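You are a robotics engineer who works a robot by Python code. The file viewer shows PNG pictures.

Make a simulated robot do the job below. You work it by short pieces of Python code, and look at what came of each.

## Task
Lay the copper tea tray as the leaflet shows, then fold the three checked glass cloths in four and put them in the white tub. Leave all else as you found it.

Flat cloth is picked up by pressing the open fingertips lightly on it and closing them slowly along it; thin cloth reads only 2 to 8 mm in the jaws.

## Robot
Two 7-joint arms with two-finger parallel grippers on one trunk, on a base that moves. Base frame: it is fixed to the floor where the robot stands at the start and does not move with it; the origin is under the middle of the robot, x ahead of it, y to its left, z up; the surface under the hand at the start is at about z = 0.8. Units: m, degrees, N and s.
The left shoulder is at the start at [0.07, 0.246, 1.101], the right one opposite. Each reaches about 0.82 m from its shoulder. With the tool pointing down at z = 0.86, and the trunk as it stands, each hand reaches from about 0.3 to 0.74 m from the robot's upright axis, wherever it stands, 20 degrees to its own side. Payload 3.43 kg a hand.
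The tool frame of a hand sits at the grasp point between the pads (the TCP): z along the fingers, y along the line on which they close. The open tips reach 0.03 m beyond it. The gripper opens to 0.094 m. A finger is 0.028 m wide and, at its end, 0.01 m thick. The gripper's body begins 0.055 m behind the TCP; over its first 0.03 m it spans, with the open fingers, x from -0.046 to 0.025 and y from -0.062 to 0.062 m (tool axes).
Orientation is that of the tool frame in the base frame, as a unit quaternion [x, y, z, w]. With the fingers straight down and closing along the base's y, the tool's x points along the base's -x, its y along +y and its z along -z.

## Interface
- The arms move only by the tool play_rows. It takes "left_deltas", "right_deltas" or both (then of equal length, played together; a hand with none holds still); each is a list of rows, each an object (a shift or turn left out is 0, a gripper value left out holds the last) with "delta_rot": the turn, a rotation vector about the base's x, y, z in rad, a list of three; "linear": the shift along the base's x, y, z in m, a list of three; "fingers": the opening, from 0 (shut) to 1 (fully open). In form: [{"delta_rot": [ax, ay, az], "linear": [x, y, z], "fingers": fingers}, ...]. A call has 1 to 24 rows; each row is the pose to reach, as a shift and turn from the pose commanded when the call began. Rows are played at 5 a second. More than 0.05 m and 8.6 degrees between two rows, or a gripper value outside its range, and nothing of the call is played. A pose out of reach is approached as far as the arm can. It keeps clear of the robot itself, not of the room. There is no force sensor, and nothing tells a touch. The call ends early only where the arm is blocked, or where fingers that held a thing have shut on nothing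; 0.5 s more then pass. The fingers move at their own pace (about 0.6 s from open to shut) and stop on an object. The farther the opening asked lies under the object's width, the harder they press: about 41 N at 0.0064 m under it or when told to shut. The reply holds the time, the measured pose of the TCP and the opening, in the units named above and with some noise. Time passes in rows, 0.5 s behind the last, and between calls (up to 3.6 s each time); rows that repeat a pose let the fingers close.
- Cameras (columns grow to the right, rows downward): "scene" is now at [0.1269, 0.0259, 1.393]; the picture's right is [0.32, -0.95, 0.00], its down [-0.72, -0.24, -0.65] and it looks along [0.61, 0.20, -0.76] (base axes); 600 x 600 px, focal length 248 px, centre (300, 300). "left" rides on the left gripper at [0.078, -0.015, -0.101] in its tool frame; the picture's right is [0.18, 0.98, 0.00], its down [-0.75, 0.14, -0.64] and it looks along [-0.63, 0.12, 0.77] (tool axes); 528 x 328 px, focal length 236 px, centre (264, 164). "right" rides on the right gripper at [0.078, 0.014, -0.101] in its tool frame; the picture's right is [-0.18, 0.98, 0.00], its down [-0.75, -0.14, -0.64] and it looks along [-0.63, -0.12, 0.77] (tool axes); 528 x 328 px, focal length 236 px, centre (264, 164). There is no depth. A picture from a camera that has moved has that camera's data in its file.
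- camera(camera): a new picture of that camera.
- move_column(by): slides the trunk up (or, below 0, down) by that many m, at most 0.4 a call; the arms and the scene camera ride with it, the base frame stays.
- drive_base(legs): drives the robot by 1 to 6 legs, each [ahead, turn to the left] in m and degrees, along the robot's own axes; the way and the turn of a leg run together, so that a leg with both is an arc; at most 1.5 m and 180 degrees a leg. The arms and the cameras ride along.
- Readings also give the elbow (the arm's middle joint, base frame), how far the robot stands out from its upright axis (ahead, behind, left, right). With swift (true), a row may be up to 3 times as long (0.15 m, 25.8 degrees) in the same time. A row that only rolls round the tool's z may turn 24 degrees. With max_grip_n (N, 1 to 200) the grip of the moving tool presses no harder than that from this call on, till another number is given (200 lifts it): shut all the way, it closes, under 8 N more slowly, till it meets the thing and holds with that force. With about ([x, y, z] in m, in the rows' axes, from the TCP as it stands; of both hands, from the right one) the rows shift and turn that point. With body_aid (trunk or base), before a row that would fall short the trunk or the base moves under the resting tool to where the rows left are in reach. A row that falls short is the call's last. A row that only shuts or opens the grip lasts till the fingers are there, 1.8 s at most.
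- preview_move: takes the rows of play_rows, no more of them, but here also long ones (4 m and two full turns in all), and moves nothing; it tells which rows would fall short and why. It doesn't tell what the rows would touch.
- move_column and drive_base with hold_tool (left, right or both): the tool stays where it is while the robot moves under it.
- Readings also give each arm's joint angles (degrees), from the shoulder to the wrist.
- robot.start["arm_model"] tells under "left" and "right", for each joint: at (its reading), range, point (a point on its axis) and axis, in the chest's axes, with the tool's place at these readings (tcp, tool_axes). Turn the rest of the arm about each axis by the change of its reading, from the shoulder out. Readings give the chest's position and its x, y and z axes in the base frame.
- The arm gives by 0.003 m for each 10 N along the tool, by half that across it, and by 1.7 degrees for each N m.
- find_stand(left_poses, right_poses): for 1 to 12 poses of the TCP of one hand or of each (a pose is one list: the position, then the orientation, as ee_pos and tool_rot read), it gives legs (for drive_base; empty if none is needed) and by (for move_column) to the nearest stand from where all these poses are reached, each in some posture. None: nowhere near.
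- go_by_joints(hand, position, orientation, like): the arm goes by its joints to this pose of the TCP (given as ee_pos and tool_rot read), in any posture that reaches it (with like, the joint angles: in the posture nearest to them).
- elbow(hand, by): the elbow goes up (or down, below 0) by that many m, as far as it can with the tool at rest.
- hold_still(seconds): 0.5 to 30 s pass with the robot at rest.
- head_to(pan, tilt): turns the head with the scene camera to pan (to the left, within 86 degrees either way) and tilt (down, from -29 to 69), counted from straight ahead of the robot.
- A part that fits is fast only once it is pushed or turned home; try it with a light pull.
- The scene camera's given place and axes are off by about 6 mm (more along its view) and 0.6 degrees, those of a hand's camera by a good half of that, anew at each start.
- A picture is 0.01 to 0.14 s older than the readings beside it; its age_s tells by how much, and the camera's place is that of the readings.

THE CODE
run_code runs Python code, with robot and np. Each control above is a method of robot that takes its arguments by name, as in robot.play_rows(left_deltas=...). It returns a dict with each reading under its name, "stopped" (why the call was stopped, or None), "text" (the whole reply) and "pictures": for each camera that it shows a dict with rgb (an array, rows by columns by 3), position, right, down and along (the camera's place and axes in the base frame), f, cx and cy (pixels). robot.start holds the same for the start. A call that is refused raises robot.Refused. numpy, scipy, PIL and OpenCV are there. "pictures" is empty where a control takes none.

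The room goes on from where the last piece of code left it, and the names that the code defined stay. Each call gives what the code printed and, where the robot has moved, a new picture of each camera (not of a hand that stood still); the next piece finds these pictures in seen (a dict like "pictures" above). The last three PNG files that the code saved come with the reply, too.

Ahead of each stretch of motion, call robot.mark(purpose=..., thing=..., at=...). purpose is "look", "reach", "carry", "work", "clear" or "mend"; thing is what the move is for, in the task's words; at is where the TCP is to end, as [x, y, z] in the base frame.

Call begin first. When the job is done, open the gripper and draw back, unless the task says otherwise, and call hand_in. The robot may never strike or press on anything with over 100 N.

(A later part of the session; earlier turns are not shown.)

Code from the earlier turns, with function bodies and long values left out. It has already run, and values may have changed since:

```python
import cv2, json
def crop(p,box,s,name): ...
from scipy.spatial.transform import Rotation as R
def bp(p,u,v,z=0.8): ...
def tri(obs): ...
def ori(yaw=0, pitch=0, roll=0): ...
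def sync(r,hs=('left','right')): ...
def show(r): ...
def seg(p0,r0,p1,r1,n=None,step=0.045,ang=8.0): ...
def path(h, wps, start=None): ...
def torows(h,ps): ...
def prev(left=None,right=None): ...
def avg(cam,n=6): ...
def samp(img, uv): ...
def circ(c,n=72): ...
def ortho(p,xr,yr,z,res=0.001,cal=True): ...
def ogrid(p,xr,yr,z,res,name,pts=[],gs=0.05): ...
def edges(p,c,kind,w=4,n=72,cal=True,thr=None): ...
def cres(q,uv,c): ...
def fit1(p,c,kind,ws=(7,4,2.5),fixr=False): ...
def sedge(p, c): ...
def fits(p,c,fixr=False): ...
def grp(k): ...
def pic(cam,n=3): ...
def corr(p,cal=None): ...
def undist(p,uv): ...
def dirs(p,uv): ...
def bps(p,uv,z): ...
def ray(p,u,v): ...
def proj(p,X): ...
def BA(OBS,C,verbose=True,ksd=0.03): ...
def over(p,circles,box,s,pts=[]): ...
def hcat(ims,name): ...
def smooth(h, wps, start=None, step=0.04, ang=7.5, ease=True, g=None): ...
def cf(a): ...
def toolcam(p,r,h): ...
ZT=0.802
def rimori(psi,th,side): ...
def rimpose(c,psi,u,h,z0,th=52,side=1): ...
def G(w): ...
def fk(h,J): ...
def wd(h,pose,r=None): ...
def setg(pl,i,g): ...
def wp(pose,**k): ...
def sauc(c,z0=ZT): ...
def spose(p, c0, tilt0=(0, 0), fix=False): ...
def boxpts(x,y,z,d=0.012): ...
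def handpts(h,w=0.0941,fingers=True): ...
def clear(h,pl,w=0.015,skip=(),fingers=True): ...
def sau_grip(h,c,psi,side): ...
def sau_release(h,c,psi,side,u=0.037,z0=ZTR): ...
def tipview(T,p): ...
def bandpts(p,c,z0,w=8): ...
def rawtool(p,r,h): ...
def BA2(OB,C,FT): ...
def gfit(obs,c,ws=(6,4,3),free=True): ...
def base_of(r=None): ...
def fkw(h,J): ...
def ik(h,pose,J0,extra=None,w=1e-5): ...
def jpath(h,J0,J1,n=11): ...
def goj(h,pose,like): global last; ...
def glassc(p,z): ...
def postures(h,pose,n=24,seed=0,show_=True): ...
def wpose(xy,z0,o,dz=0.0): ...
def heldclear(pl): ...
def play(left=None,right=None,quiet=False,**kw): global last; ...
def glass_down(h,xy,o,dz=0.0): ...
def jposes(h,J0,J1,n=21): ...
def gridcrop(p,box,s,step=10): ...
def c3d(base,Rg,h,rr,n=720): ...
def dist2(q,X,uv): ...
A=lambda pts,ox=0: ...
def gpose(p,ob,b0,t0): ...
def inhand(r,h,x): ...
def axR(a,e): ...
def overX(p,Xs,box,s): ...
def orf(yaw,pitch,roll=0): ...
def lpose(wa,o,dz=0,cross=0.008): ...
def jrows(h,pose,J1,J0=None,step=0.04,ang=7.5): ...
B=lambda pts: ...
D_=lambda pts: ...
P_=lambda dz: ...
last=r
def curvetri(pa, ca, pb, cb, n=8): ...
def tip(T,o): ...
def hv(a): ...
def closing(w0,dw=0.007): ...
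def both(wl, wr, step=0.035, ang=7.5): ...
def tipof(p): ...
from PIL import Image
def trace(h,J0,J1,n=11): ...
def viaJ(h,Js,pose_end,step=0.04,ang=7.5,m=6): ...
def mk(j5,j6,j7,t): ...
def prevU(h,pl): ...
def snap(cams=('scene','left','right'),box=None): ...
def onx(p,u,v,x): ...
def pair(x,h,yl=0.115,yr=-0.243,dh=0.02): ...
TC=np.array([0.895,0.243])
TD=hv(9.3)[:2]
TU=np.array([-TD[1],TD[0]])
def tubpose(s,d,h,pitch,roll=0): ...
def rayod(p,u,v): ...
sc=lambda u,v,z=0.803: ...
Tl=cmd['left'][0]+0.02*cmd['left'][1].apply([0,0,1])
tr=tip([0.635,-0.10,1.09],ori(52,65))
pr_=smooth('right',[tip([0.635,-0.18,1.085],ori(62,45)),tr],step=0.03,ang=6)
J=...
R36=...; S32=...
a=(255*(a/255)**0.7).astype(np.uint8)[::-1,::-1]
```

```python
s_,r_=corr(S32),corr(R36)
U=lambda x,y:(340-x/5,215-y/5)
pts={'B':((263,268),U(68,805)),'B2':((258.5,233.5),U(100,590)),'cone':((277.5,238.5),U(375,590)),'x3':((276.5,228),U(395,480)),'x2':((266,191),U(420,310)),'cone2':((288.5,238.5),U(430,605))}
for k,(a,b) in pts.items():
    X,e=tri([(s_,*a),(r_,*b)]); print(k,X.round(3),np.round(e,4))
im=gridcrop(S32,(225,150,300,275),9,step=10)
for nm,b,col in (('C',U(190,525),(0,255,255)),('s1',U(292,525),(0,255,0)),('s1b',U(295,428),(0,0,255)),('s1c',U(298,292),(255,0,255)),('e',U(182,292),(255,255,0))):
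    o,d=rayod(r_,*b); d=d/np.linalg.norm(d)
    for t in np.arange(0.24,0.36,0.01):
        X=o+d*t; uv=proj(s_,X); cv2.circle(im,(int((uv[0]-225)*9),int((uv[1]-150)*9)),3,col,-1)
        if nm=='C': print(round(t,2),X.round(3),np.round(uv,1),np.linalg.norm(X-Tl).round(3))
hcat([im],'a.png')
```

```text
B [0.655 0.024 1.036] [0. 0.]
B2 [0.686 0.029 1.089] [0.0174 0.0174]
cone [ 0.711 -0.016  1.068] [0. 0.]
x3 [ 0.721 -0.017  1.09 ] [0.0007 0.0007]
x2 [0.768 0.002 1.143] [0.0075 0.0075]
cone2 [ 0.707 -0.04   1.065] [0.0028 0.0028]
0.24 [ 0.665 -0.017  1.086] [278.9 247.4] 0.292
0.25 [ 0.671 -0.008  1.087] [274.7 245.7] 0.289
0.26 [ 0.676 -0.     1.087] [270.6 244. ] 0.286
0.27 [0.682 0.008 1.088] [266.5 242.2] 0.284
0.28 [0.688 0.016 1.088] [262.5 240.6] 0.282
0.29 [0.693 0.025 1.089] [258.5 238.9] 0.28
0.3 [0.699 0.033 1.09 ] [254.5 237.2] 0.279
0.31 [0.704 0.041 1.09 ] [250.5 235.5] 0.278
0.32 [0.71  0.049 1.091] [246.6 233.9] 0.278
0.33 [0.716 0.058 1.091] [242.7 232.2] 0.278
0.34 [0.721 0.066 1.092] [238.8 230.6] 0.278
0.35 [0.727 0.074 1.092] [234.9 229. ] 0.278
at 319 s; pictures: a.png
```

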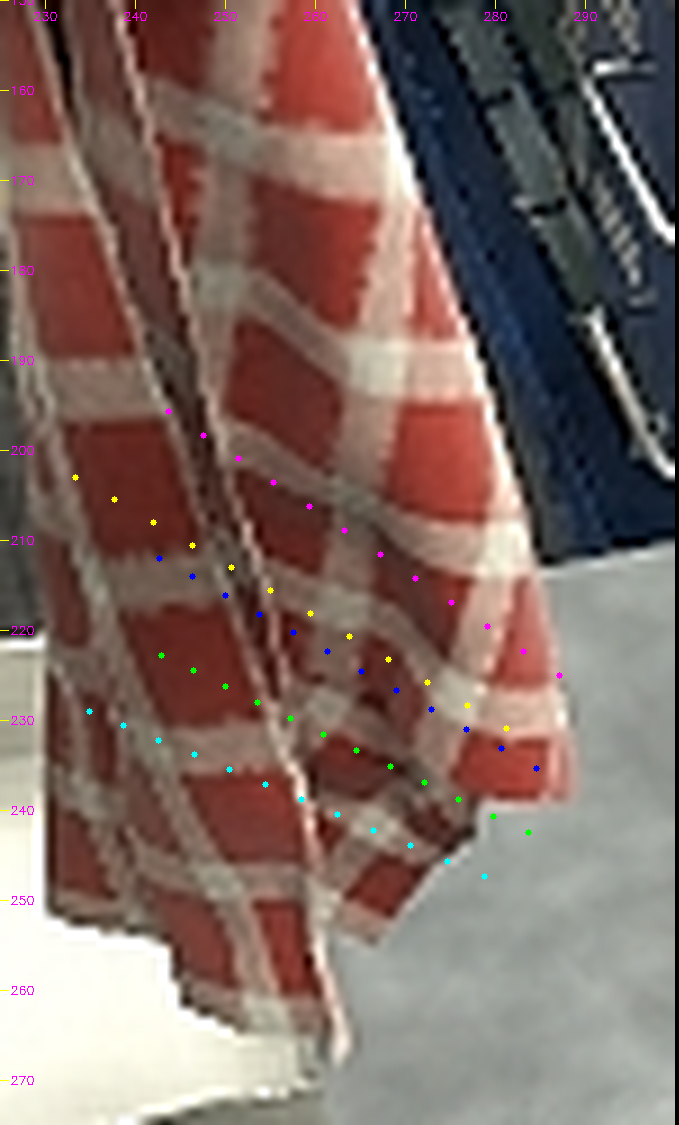

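```python
C_=np.array([0.693,0.025,1.089]); oC=ori(50,76); ax=oC.apply([0,0,1]); lf=hv(140)
def cpose(al,le,up=0.014): return tip(C_+al*ax+le*lf+np.array([0,0,up]),oC)
pre=cpose(-0.04,-0.006)
pr_=smooth('right',[pre],step=0.025,g=G(0.023))
r=prev(right=pr_+smooth('right',[cpose(0.022,-0.006)],start=pre))
if 'every row' in r['text']:
    robot.mark(purpose='reach',thing='red checked glass cloth',at=[float(x) for x in pre[0]])
    r=play(right=pr_)
    def upright(p,box,s,gam=0.7):
        a=np.array(Image.fromarray(p['rgb']).crop(box).resize((int((box[2]-box[0])*s),int((box[3]-box[1])*s)),Image.LANCZOS)).astype(float)
        return np.ascontiguousarray((255*(a/255)**gam).astype(np.uint8)[::-1,::-1])
    S33=pic('scene',1); R37=pic('right',1)
    hcat([upright(R37,(190,0,340,215),5),gridcrop(S33,(215,150,320,275),8.6,step=10)],'a.png')
```

```text
every row is in reach
t 320.4 stopped None
  left [0.7156, 0.0178, 1.3765] err [-0.0004 -0.001   0.0004] 0.3deg w 0.0028 J [126.0, 6.8, 93.7, 77.5, -69.5, -135.5, -46.9] el [0.464, 0.252, 1.368]
  right [0.6538, -0.031, 1.1202] err [-0.0001 -0.0001  0.0003] 0.1deg w 0.0232 J [140.3, 37.3, 32.8, 130.9, 154.9, -32.6, 159.7] el [0.403, -0.409, 1.364]
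at 320 s; pictures: scene, right, a.png
```

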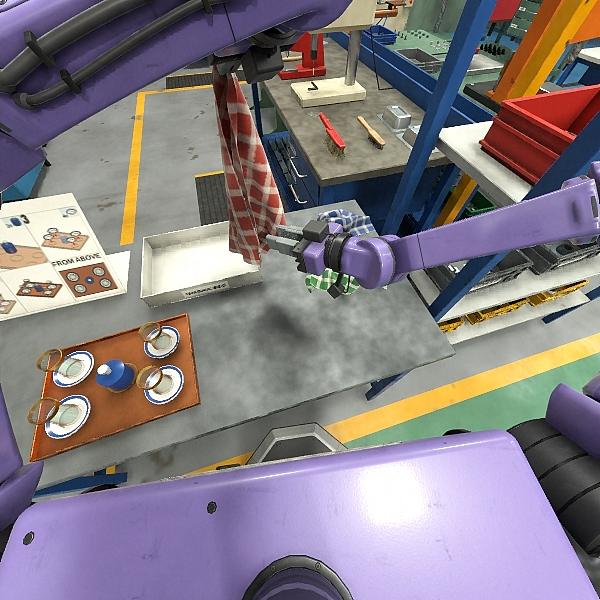

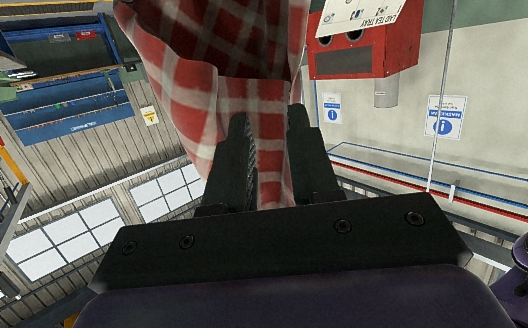

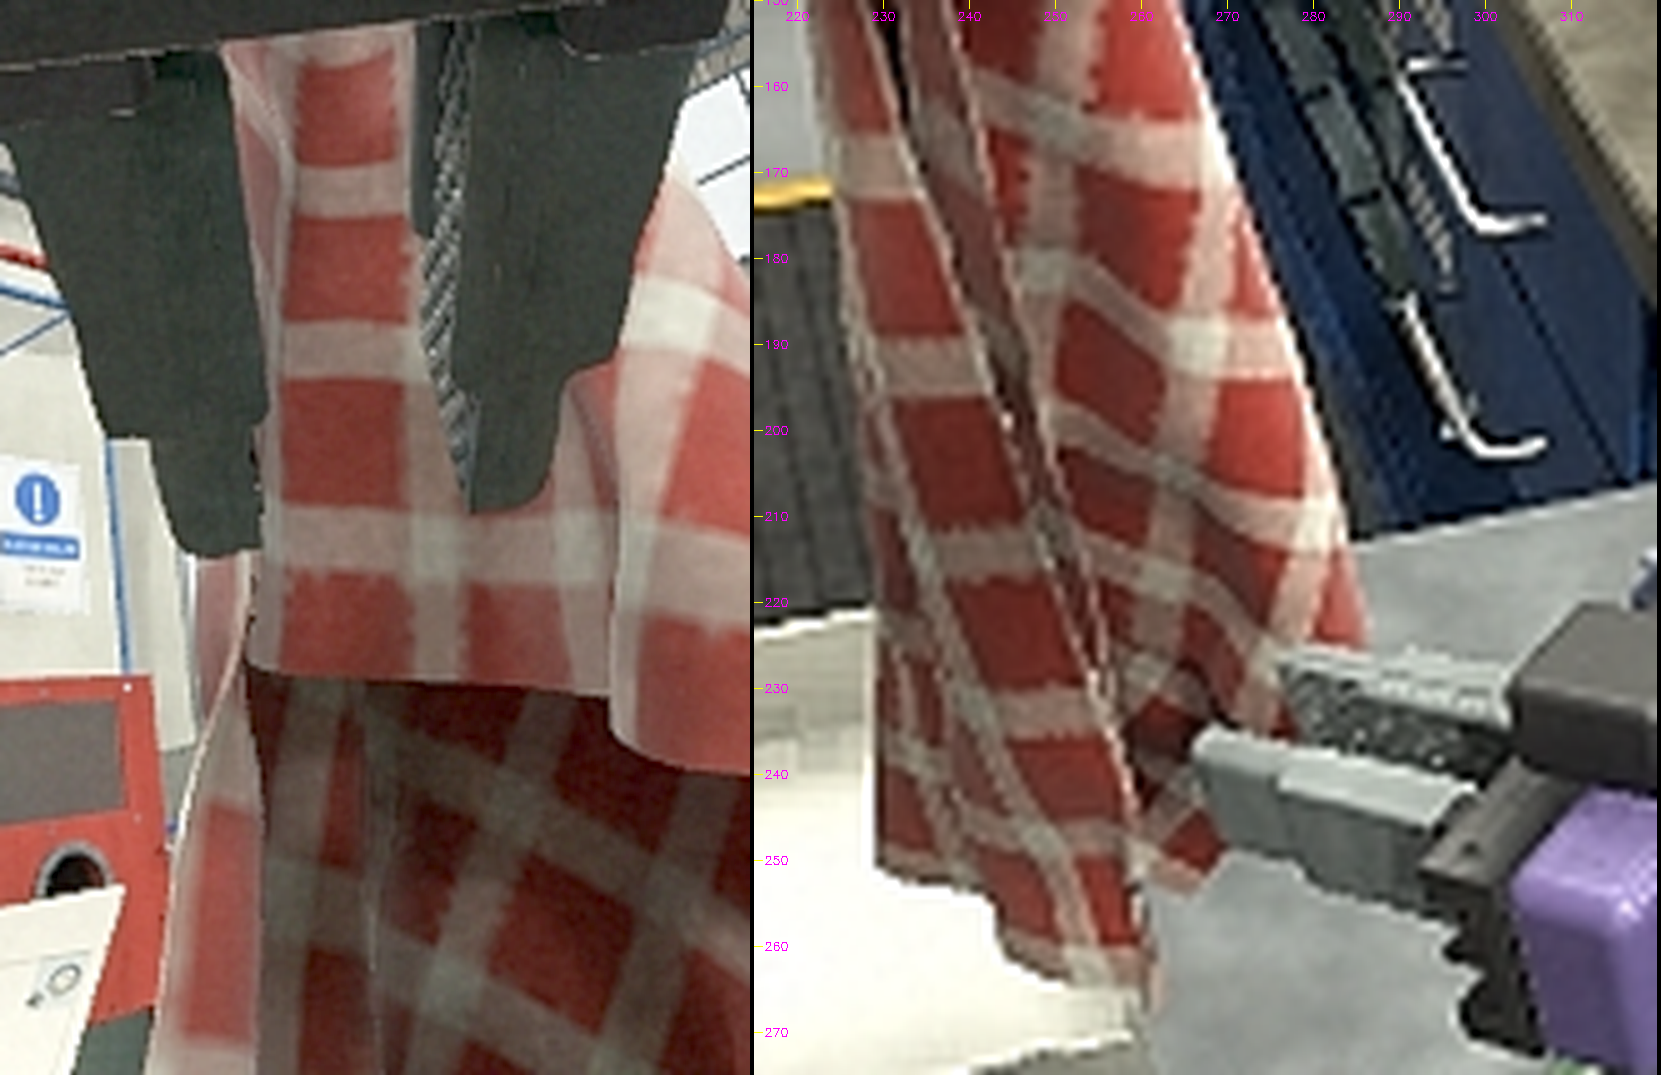

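```python
s_=corr(S33)
for uv,z in(((262.5,267),1.036),((252,263.5),1.034),((244,259),1.03),((243,255),1.027),((229,250),1.02)): print(bp(s_,*uv,z).round(3))
UU=np.r_[TU,0]; DD=np.r_[TD,0]
def tub2(d,h,phi,sR=-0.135,sp=0.117,beta=10):
    Q=R.from_rotvec(-np.radians(phi)*UU); out=[]
    for s,yaw in((sR+sp,-80.7),(sR,99.3)):
        xy=TC+s*TU+d*TD; out.append(tip([xy[0],xy[1],ZT+h],Q*ori(yaw,beta)))
    return out
def inbase(pose,fw,th):
    b0=np.array([0.1575,0,0]); b1=b0+fw*hv(th/2); Q=R.from_euler('z',-th,degrees=True)
    return b0+Q.apply(pose[0]-b1),Q*pose[1]
WT=[(-0.13,0.27,35),(0.0,0.255,55),(0.085,0.20,62),(0.05,0.145,55),(-0.03,0.07,35),(-0.075,0.03,22)]
for fw,th in((0.03,10),(0.03,13),(0.0,12)):
    print(fw,th,[[round(wd(h,inbase(p,fw,th)),3) for h,p in zip(('left','right'),tub2(*w))] for w in WT])
JJ={'left':[85,20,95,85,-60,-110,20],'right':[120,20,45,90,95,70,110]}
for w in WT:
    for h,p in zip(('left','right'),tub2(*w)):
        JJ[h],e=ik(h,inbase(p,0.03,11),JJ[h]); print(w,h,JJ[h].round(0),round(e,4),fkw(h,JJ[h])[2][3].round(2))
```

```text
[0.659 0.025 1.036]
[0.674 0.048 1.034]
[0.694 0.067 1.03 ]
[0.709 0.07  1.027]
[0.737 0.105 1.02 ]
0.03 10 [[np.float64(0.43), np.float64(0.455)], [np.float64(0.502), np.float64(0.523)], [np.float64(0.579), np.float64(0.596)], [np.float64(0.565), np.float64(0.583)], [np.float64(0.545), np.float64(0.563)], [np.float64(0.547), np.float64(0.566)]]
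0.03 13 [[np.float64(0.444), np.float64(0.442)], [np.float64(0.516), np.float64(0.509)], [np.float64(0.592), np.float64(0.583)], [np.float64(0.578), np.float64(0.569)], [np.float64(0.558), np.float64(0.55)], [np.float64(0.56), np.float64(0.553)]]
0.0 12 [[np.float64(0.469), np.float64(0.473)], [np.float64(0.541), np.float64(0.541)], [np.float64(0.617), np.float64(0.615)], [np.float64(0.603), np.float64(0.601)], [np.float64(0.582), np.float64(0.581)], [np.float64(0.585), np.float64(0.584)]]
(-0.13, 0.27, 35) left [ 84.  39. 105. 103. -90. -91.  -4.] 0.0 [0.47 0.41 1.18]
(-0.13, 0.27, 35) right [128.  22.  55.  99.  74.  56. 153.] 0.0 [ 0.46 -0.33  1.35]
(0.0, 0.255, 55) left [  80.   31.  101.   83. -121.  -62.  -17.] 0.0 [0.49 0.37 1.16]
(0.0, 0.255, 55) right [114.  14.  53.  80.  47.  43. 168.] 0.0 [ 0.5 -0.3  1.3]
(0.085, 0.2, 62) left [  77.   17.   97.   54. -134.  -38.  -26.] 0.0 [0.51 0.3  1.14]
(0.085, 0.2, 62) right [ 97.   4.  54.  50.  41.  30. 170.] 0.0 [ 0.52 -0.24  1.21]
(0.05, 0.145, 55) left [  74.   20.   96.   61. -131.  -43.  -24.] 0.0 [0.5  0.32 1.12]
(0.05, 0.145, 55) right [ 96.   6.  53.  57.  43.  33. 170.] 0.0 [ 0.52 -0.25  1.21]
(-0.03, 0.07, 35) left [  71.   24.   95.   69. -110.  -58.  -26.] 0.0 [0.49 0.34 1.11]
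(-0.03, 0.07, 35) right [ 94.  11.  56.  65.  64.  41. 150.] 0.0 [ 0.52 -0.27  1.2 ]
(-0.075, 0.03, 22) left [ 69.  24.  95.  68. -97. -67. -28.] 0.0 [0.49 0.34 1.1 ]
(-0.075, 0.03, 22) right [ 90.  11.  60.  64.  76.  49. 136.] 0.0 [ 0.52 -0.28  1.18]
at 320 s; pictures: none, as the robot has not moved
```

```python
C_=np.array([0.657,0.024,1.036]); oC=ori(56,80); ax=oC.apply([0,0,1]); lf=hv(146)
pre=cpose(-0.025,0.0)
pr_=smooth('right',[pre],step=0.025,g=G(0.032))
r=prev(right=pr_+smooth('right',[cpose(0.022,0)],start=pre))
if 'every row' in r['text']:
    robot.mark(purpose='reach',thing='red checked glass cloth',at=[float(x) for x in pre[0]])
    r=play(right=pr_)
    S34=pic('scene',1); R38=pic('right',1)
    hcat([upright(R38,(190,0,340,215),5),gridcrop(S34,(215,190,320,315),8.6,step=10)],'a.png')
```

```text
every row is in reach
t 321.7 stopped None
  left [0.7159, 0.0182, 1.3765] err [-0.0001 -0.0006  0.0004] 0.3deg w 0.0028 J [126.0, 6.9, 93.7, 77.5, -69.5, -135.5, -46.9] el [0.464, 0.252, 1.368]
  right [0.6269, -0.0206, 1.0599] err [0.0002 0.0003 0.0003] 0.3deg w 0.0322 J [120.2, 44.4, 39.1, 130.6, 141.0, -36.4, 154.9] el [0.432, -0.435, 1.287]
at 322 s; pictures: scene, right, a.png
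```

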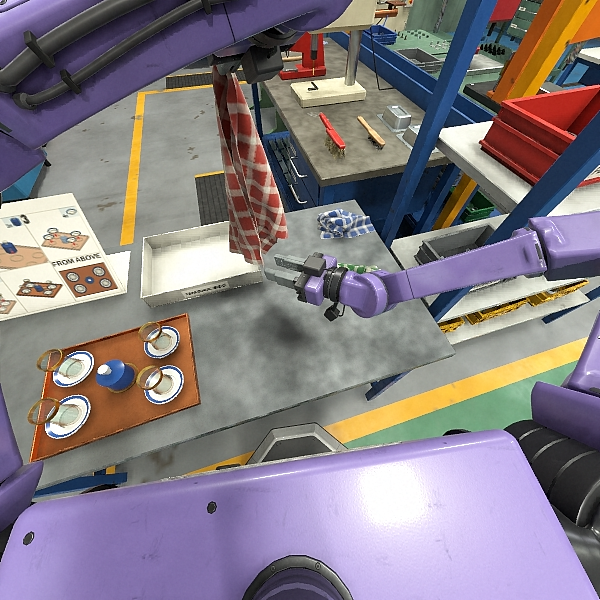

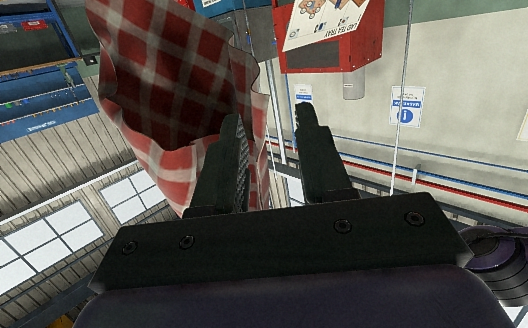

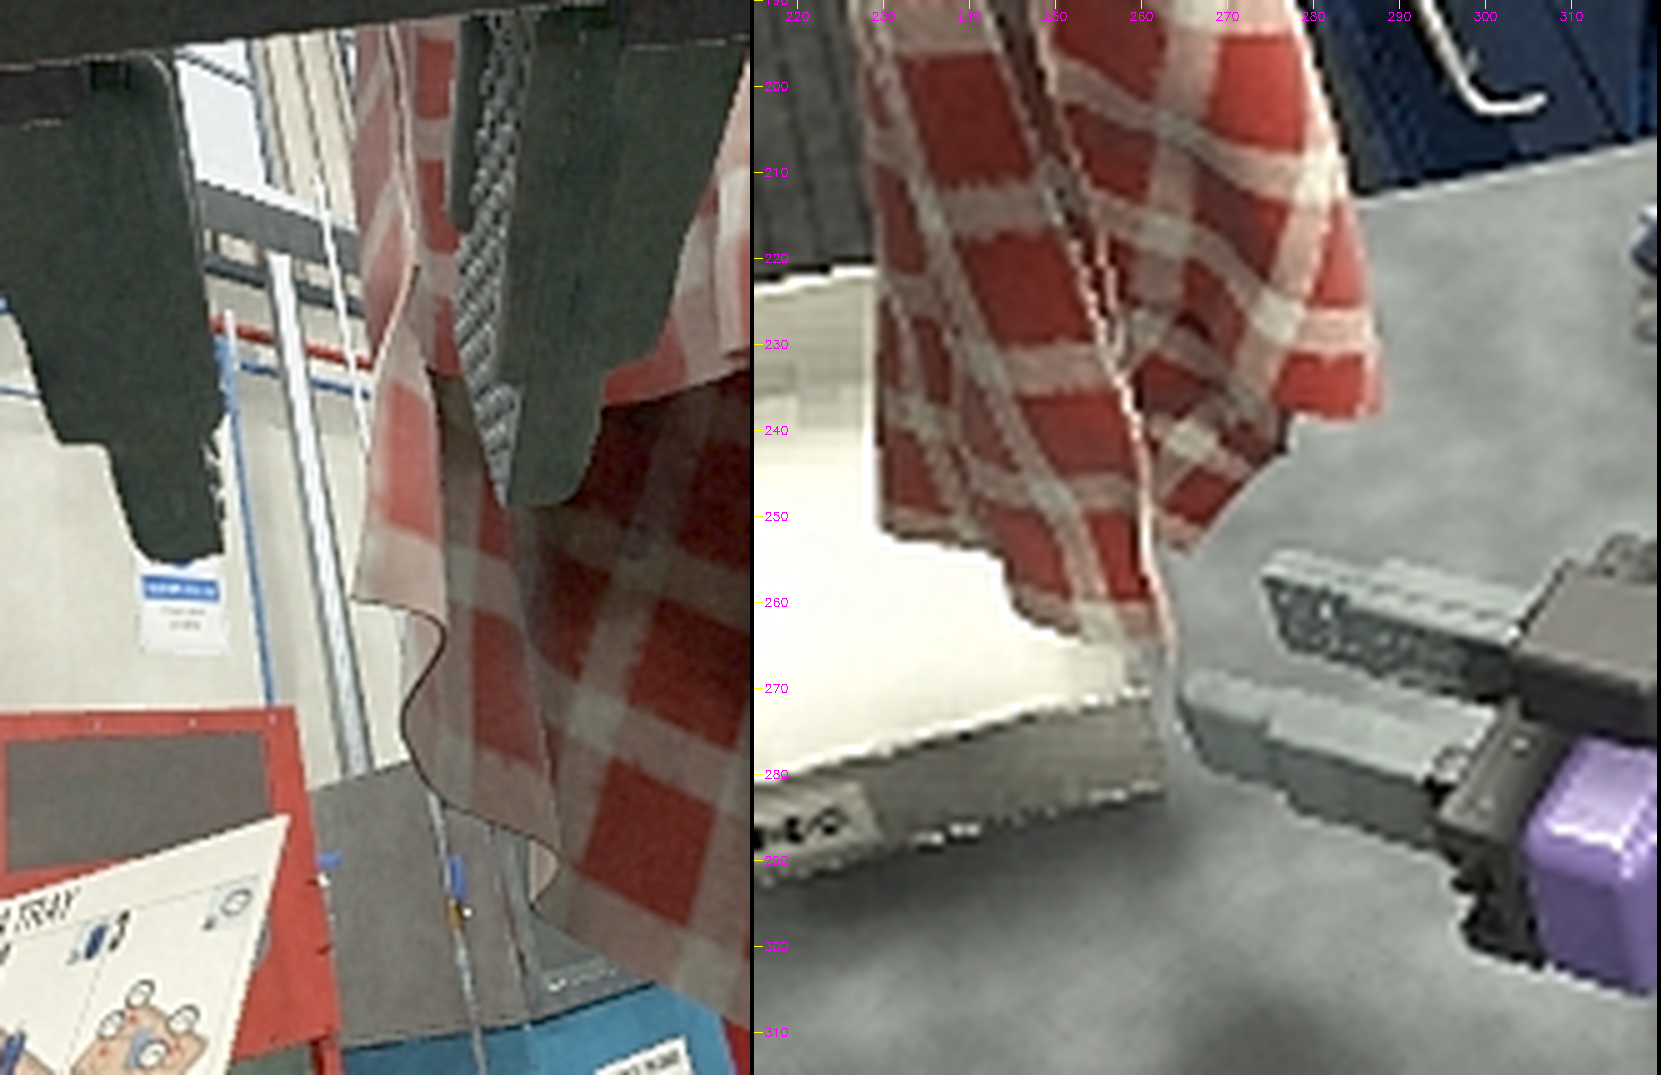

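```python
X,e=tri([(corr(S34),263,267.5),(corr(R38),*U(353,600))]); print(X.round(4),e)
if np.linalg.norm(X-C_)<0.012: C_=X
g=cpose(0.02,-0.003,0.013)
pr_=smooth('right',[g],step=0.02)
pr_+=[(g[0],g[1],G(0.018)),(g[0],g[1],0.0),(g[0],g[1],None)]
robot.mark(purpose='reach',thing='red checked glass cloth',at=[float(x) for x in g[0]])
r=play(right=pr_)
S35=pic('scene',1); R39=pic('right',1)
hcat([upright(R39,(190,0,340,215),5),gridcrop(S35,(215,190,320,315),8.6,step=10)],'a.png')
```

```text
[0.655  0.0238 1.0386] [8.995825645643761e-05, 8.995825645622092e-05]
t 333.2 stopped None
  left [0.716, 0.0181, 1.3763] err [ 0.     -0.0007  0.0002] 0.3deg w 0.0028 J [125.9, 6.9, 93.7, 77.6, -69.5, -135.5, -46.8] el [0.464, 0.252, 1.368]
  right [0.6525, 0.0139, 1.0531] err [ 0.0006 -0.     -0.0002] 0.3deg w 0.002 J [113.2, 37.9, 46.3, 123.0, 145.5, -35.8, 152.1] el [0.46, -0.407, 1.273]
at 333 s; pictures: scene, right, a.png
```

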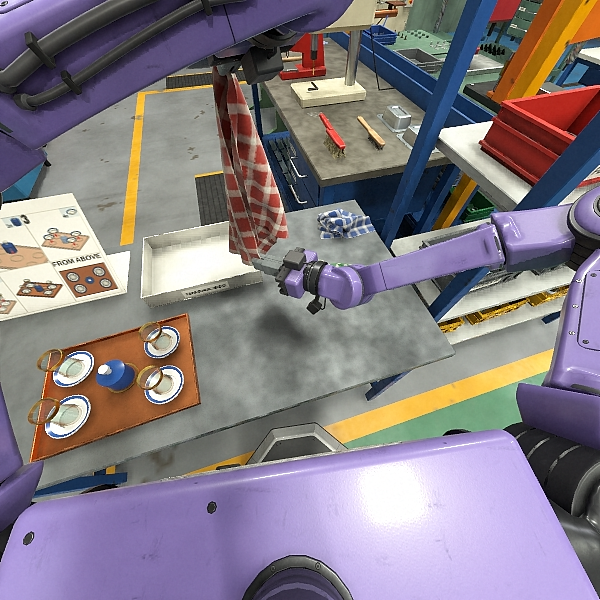

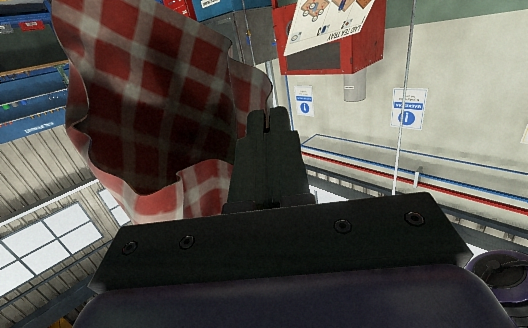

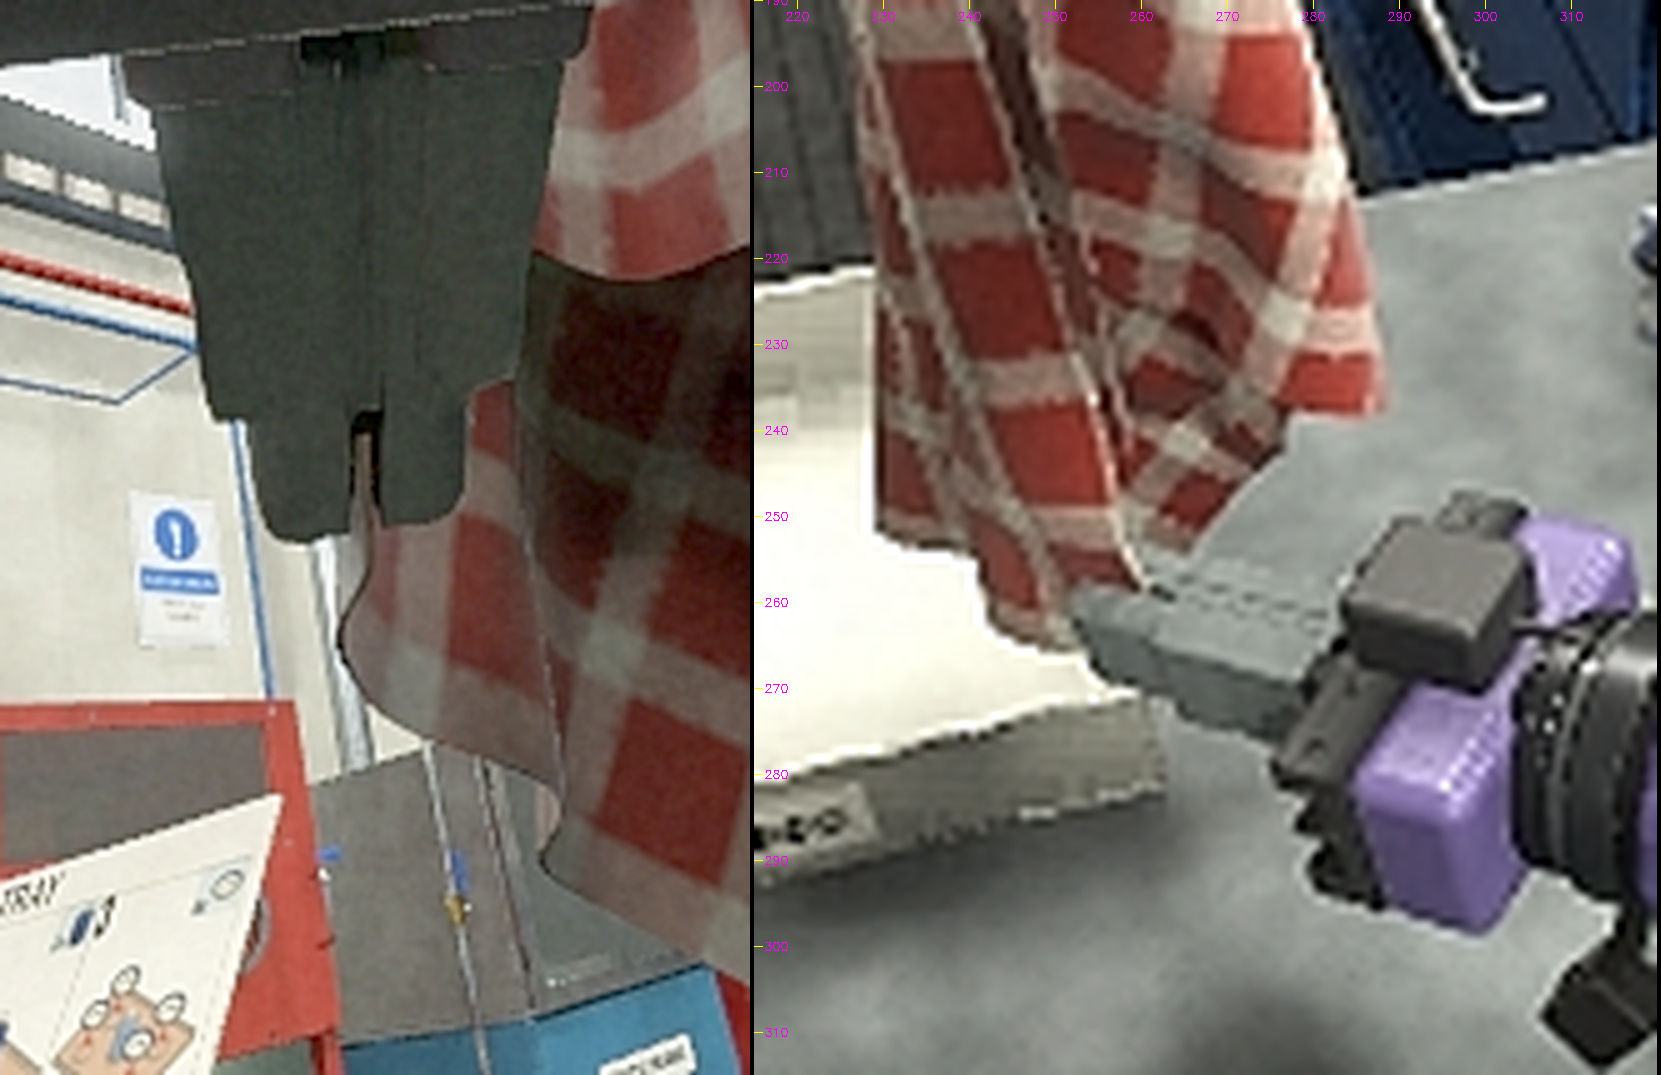

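```python
for t in (tip([0.64,0.12,1.12],ori(90,-55)),tip([0.50,0.12,0.94],ori(90,-45)),tip([0.64,0.12,0.825],ori(90,-35))):
    print(round(wd('left',t),3)); postures('left',t,n=14)
WL=[tip([0.71,0.06,1.33],ori(-115,-35)),tip([0.68,0.09,1.28],ori(-60,-8)),tip([0.66,0.11,1.22],ori(0,0)),tip([0.65,0.115,1.17],ori(50,-22)),tip([0.64,0.115,1.13],ori(88,-52))]
WR=[tip([0.655,-0.02,1.06],ori(62,68)),tip([0.65,-0.085,1.07],ori(70,50)),tip([0.645,-0.15,1.09],ori(78,32)),tip([0.64,-0.195,1.11],ori(85,15)),tip([0.64,-0.215,1.13],ori(90,0))]
pl_,pr_=both(WL,WR,ang=8.2); print(len(pl_))
TP=lambda q,o:q+0.03*o.apply([0,0,1])
print(np.round([np.linalg.norm(TP(*a[:2])-TP(*b[:2])) for a,b in zip(pl_,pr_)],3))
def unwrap(rows):
    pv=np.zeros(3)
    for rw in rows:
        v=np.array(rw['delta_rot']); a=np.linalg.norm(v)
        if a>1e-6:
            v2=v/a*(a-2*np.pi)
            if np.linalg.norm(v2-pv)<np.linalg.norm(v-pv): v=v2
        rw['delta_rot']=[float(x) for x in v]; pv=v
    return rows
def prev(left=None,right=None):
    ps={k:list(v) for k,v in(('left',left),('right',right)) if v}
    n=max(len(v) for v in ps.values())
    for v in ps.values():
        while len(v)<n: v.append((v[-1][0],v[-1][1],None))
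    idx=np.unique(np.round(np.linspace(0,n-1,min(n,24))).astype(int))
    r=robot.preview_move(**{h+'_deltas':unwrap(torows(h,[v[i] for i in idx])) for h,v in ps.items()})
    print(r['text']); return r
r=prev(left=pl_,right=pr_)
def track(h,pp,k=3,J=None):
    J=last[h+'_joint angles'] if J is None else J
    for i,(q,o,g) in enumerate(pp):
        J,e=ik(h,(q,o),J)
        if i%k==0 or i==len(pp)-1: print(h,i,J.round(0),round(e,4),fkw(h,J)[2][3].round(2))
    return J
track('left',pl_,4); track('right',pr_,6)
```

```text
0.417
    [134.  59.  45. 108. 146.  62. -92.] el [0.363 0.483 1.299]
    [ 156.   24.    6.  108. -162.   69. -135.] el [0.364 0.36  1.428]
    [135.  59.  45. 108.  -0. -62. 121.] el [0.363 0.483 1.299]
0.29
    [113.  79.  45. 136. 103.  44. -67.] el [0.307 0.527 1.207]
    [ 147.   39.    4.  136. -162.   25. -136.] el [0.378 0.427 1.369]
    [113.  79.  45. 136. -54. -44. 136.] el [0.307 0.527 1.207]
0.453
    [100.  44.  45.  99. 128.  36. -83.] el [0.453 0.432 1.213]
    [ 116.   20.   16.   99. -162.   31. -132.] el [0.489 0.34  1.29 ]
    [100.  44.  45.  99. -34. -35. 115.] el [0.453 0.431 1.214]
35
[0.317 0.309 0.303 0.297 0.292 0.288 0.284 0.28  0.277 0.275 0.274 0.273 0.274 0.274 0.274 0.274 0.275 0.277 0.28  0.284 0.288 0.292 0.295 0.298
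 0.301 0.305 0.309 0.314 0.316 0.318 0.319 0.322 0.325 0.328 0.33 ]
every row is in reach
left 0 [ 128.    5.   91.   74.  -63. -138.  -42.] 0.0 [0.46 0.24 1.37]
left 4 [ 136.   -7.   73.   48.  -22. -150.  -21.] 0.0 [0.43 0.18 1.39]
left 8 [ 139.  -11.   52.   38.   15. -156.    3.] 0.0 [0.43 0.17 1.4 ]
left 12 [ 143.   -1.   46.   49.   21. -141.   21.] 0.0 [0.42 0.22 1.41]
left 16 [ 149.    5.   39.   65.   17. -120.   37.] 0.0 [0.4  0.25 1.43]
left 20 [ 157.    6.   31.   79.   15. -102.   56.] 0.0 [0.37 0.26 1.45]
left 24 [ 155.    5.   24.   80.   27. -102.   78.] 0.0 [0.38 0.26 1.45]
left 28 [153.   9.  18.  84.  37. -97.  95.] 0.0 [0.39 0.28 1.44]
left 32 [155.  21.  12. 100.  45. -76.  92.] 0.0 [0.37 0.34 1.43]
left 34 [156.  26.  10. 106.  48. -69.  90.] 0.0 [0.36 0.37 1.43]
right 0 [115.  39.  45. 124. 144. -33. 152.] 0.0 [ 0.45 -0.41  1.28]
right 6 [124.  53.  44. 126. 129.  -2. 149.] 0.0 [ 0.4  -0.46  1.29]
right 12 [130.  58.  47. 122. 125.  29. 136.] 0.0 [ 0.37 -0.48  1.29]
right 18 [139.  57.  44. 115. 121.  54. 124.] 0.0 [ 0.36 -0.48  1.31]
right 24 [145.  51.  41. 109. 116.  74. 114.] 0.0 [ 0.36 -0.46  1.35]
right 30 [150.  42.  39. 104. 110.  87. 105.] 0.0 [ 0.36 -0.43  1.38]
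right 34 [152.  36.  37. 102. 106.  93. 100.] 0.0 [ 0.37 -0.4   1.4 ]
at 333 s; pictures: scene
```

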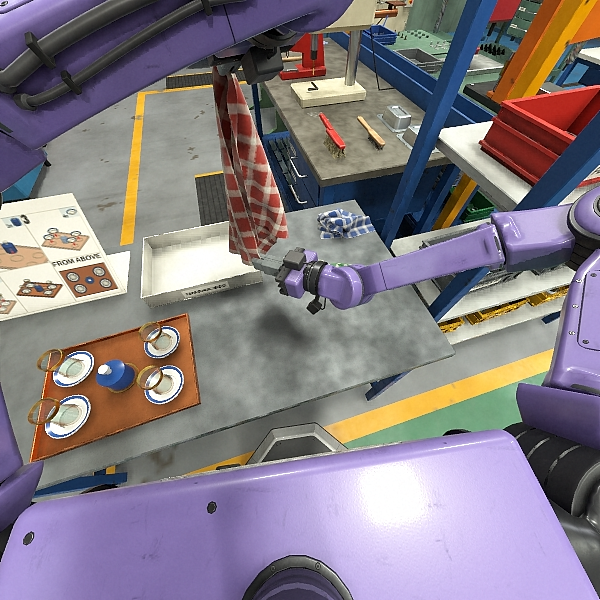

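```python
WL=[tip([0.68,0.06,1.32],ori(-115,-35)),tip([0.64,0.09,1.26],ori(-60,-8)),tip([0.63,0.11,1.21],ori(0,0)),tip([0.63,0.115,1.165],ori(50,-22)),tip([0.63,0.115,1.135],ori(88,-52))]
WR=[tip([0.64,-0.02,1.06],ori(62,68)),tip([0.635,-0.09,1.07],ori(70,50)),tip([0.63,-0.155,1.09],ori(78,32)),tip([0.63,-0.20,1.115],ori(85,15)),tip([0.63,-0.215,1.135],ori(90,0))]
pl_,pr_=both(WL,WR,ang=8.2)
print(np.max([np.linalg.norm(TP(*a[:2])-TP(*b[:2])) for a,b in zip(pl_,pr_)]))
r=prev(left=pl_,right=pr_)
if 'every row' in r['text']:
    robot.mark(purpose='work',thing='red checked glass cloth',at=[float(x) for x in WL[-1][0]])
    r=play(left=pl_,right=pr_)
```

```text
0.32999999999999996
every row is in reach
t 341.8 stopped None
  left [0.6307, 0.1377, 1.1543] err [-0.0001 -0.0009  0.0008] 0.3deg w 0.0028 J [159.1, 25.2, 8.9, 108.2, 48.8, -68.8, 89.8] el [0.351, 0.366, 1.432]
  right [0.6303, -0.2156, 1.1647] err [ 0.0003 -0.0006 -0.0003] 0.3deg w 0.002 J [153.5, 37.4, 37.2, 104.0, 106.3, 93.9, 100.7] el [0.358, -0.408, 1.401]
at 342 s; pictures: scene, right, left
```

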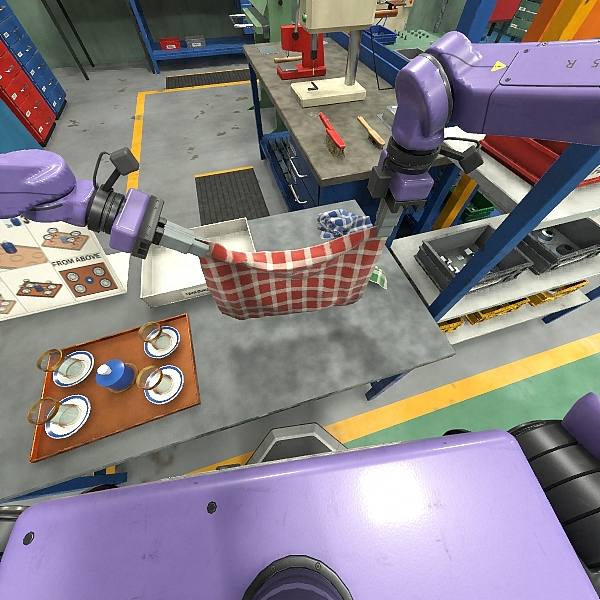

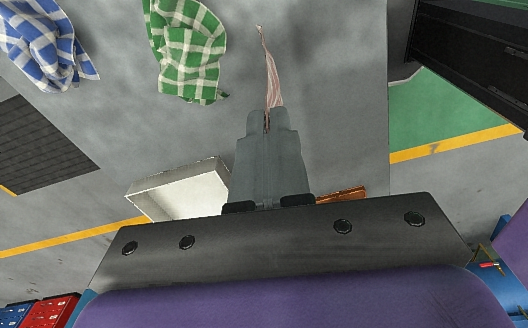

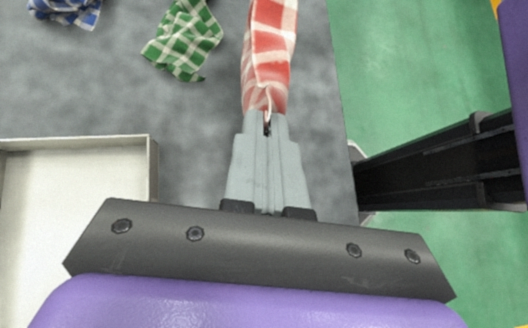

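```python
P=snap(box=(150,160,430,360))
```

```text
at 344 s; pictures: s.png, l.png, r.png
```

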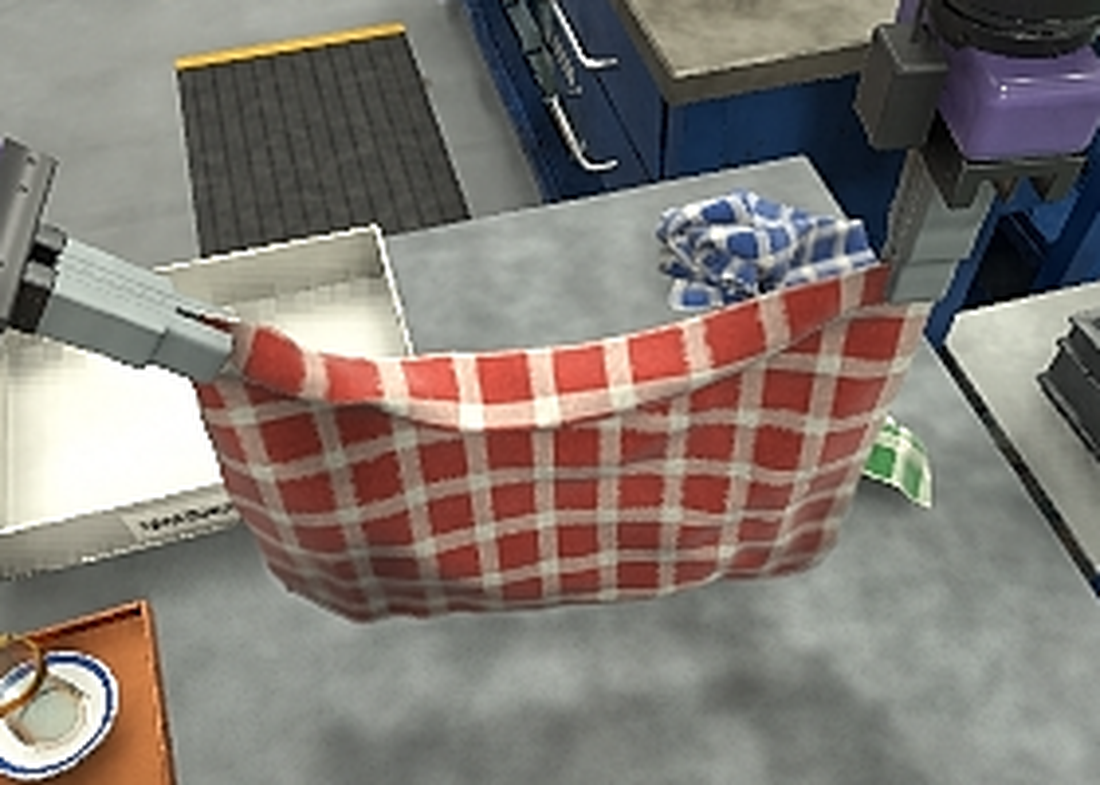

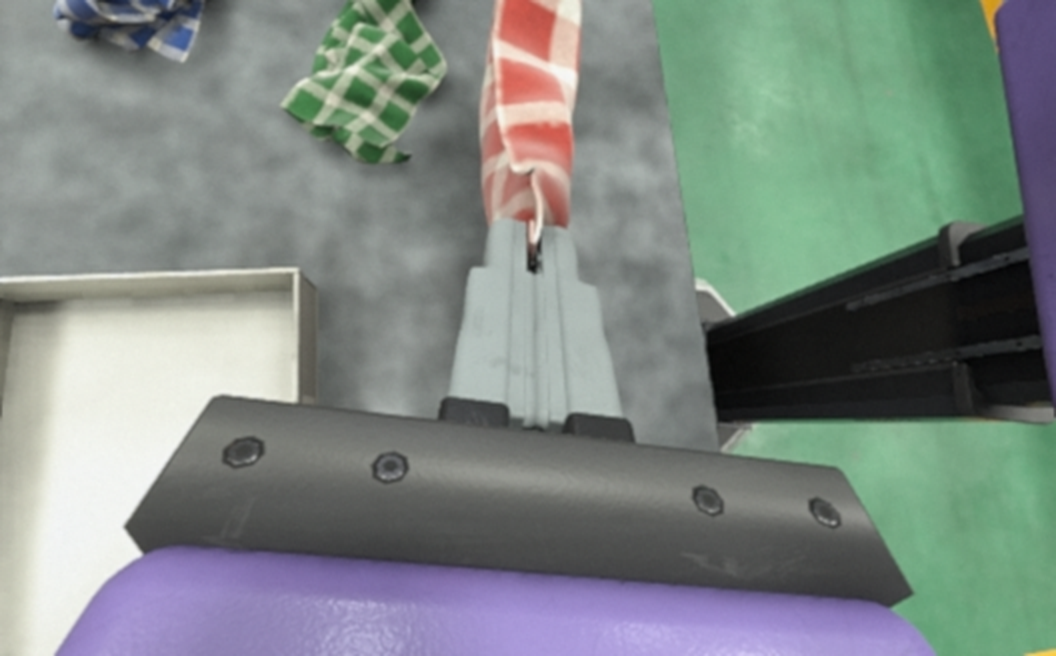

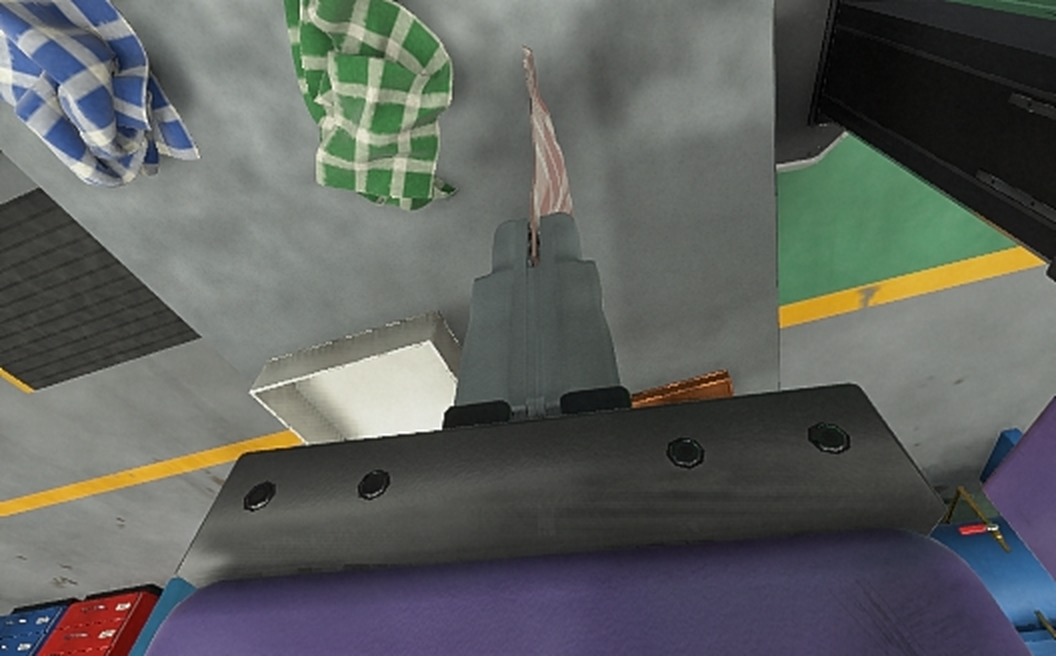

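```python
oR=ori(90,0)
def pair(x,h,pt=-60,yl=0.122,yr=-0.224): return tip([x,yl,ZT+h],ori(90,pt)),tip([x,yr,ZT+h],oR)
W=[pair(0.655,0.325,-62),pair(0.668,0.295,-62),pair(0.605,0.23,-60),pair(0.505,0.135,-52)]
pl_,pr_=both([w[0] for w in W],[w[1] for w in W],step=0.02)
r=prev(left=pl_,right=pr_); clear('left',pl_); track('left',pl_,4); track('right',pr_,6)
if 'every row' in r['text']:
    robot.mark(purpose='work',thing='red checked glass cloth',at=[float(x) for x in W[-1][1][0]])
    r=play(left=pl_,right=pr_)
    P=snap(box=(180,240,420,400))
```

```text
every row is in reach
left clear {} wd 0.306 0.44 n 16
left 0 [155.  29.   9. 106.  51. -69.  87.] 0.0 [0.36 0.38 1.42]
left 4 [146.  33.  10. 106.  52. -65.  76.] 0.0 [0.39 0.4  1.38]
left 8 [146.  35.   6. 118.  50. -55.  64.] 0.0 [0.39 0.41 1.38]
left 12 [146.  37.   2. 128.  47. -42.  51.] 0.0 [0.38 0.42 1.37]
left 15 [143.  39.   1. 133.  46. -34.  43.] 0.0 [0.39 0.43 1.36]
right 0 [152.  36.  37. 102. 106.  94.  99.] 0.0 [ 0.37 -0.4   1.4 ]
right 6 [148.  41.  34. 112. 102.  81. 110.] 0.0 [ 0.37 -0.42  1.38]
right 12 [149.  48.  26. 132.  92.  68. 129.] 0.0 [ 0.36 -0.45  1.36]
right 15 [148.  49.  22. 139.  85.  63. 137.] 0.0 [ 0.36 -0.46  1.35]
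t 347.9 stopped None
  left [0.505, 0.1447, 0.9564] err [ 0.     -0.0009  0.0009] 0.3deg w 0.0028 J [143.1, 40.2, 1.4, 133.2, 43.9, -32.9, 43.8] el [0.386, 0.433, 1.355]
  right [0.5056, -0.2238, 0.9674] err [0.0006 0.0002 0.0004] 0.2deg w 0.002 J [148.1, 48.9, 21.3, 138.6, 85.6, 62.8, 136.8] el [0.358, -0.457, 1.35]
at 348 s; pictures: scene, right, left, s.png, l.png, r.png
```

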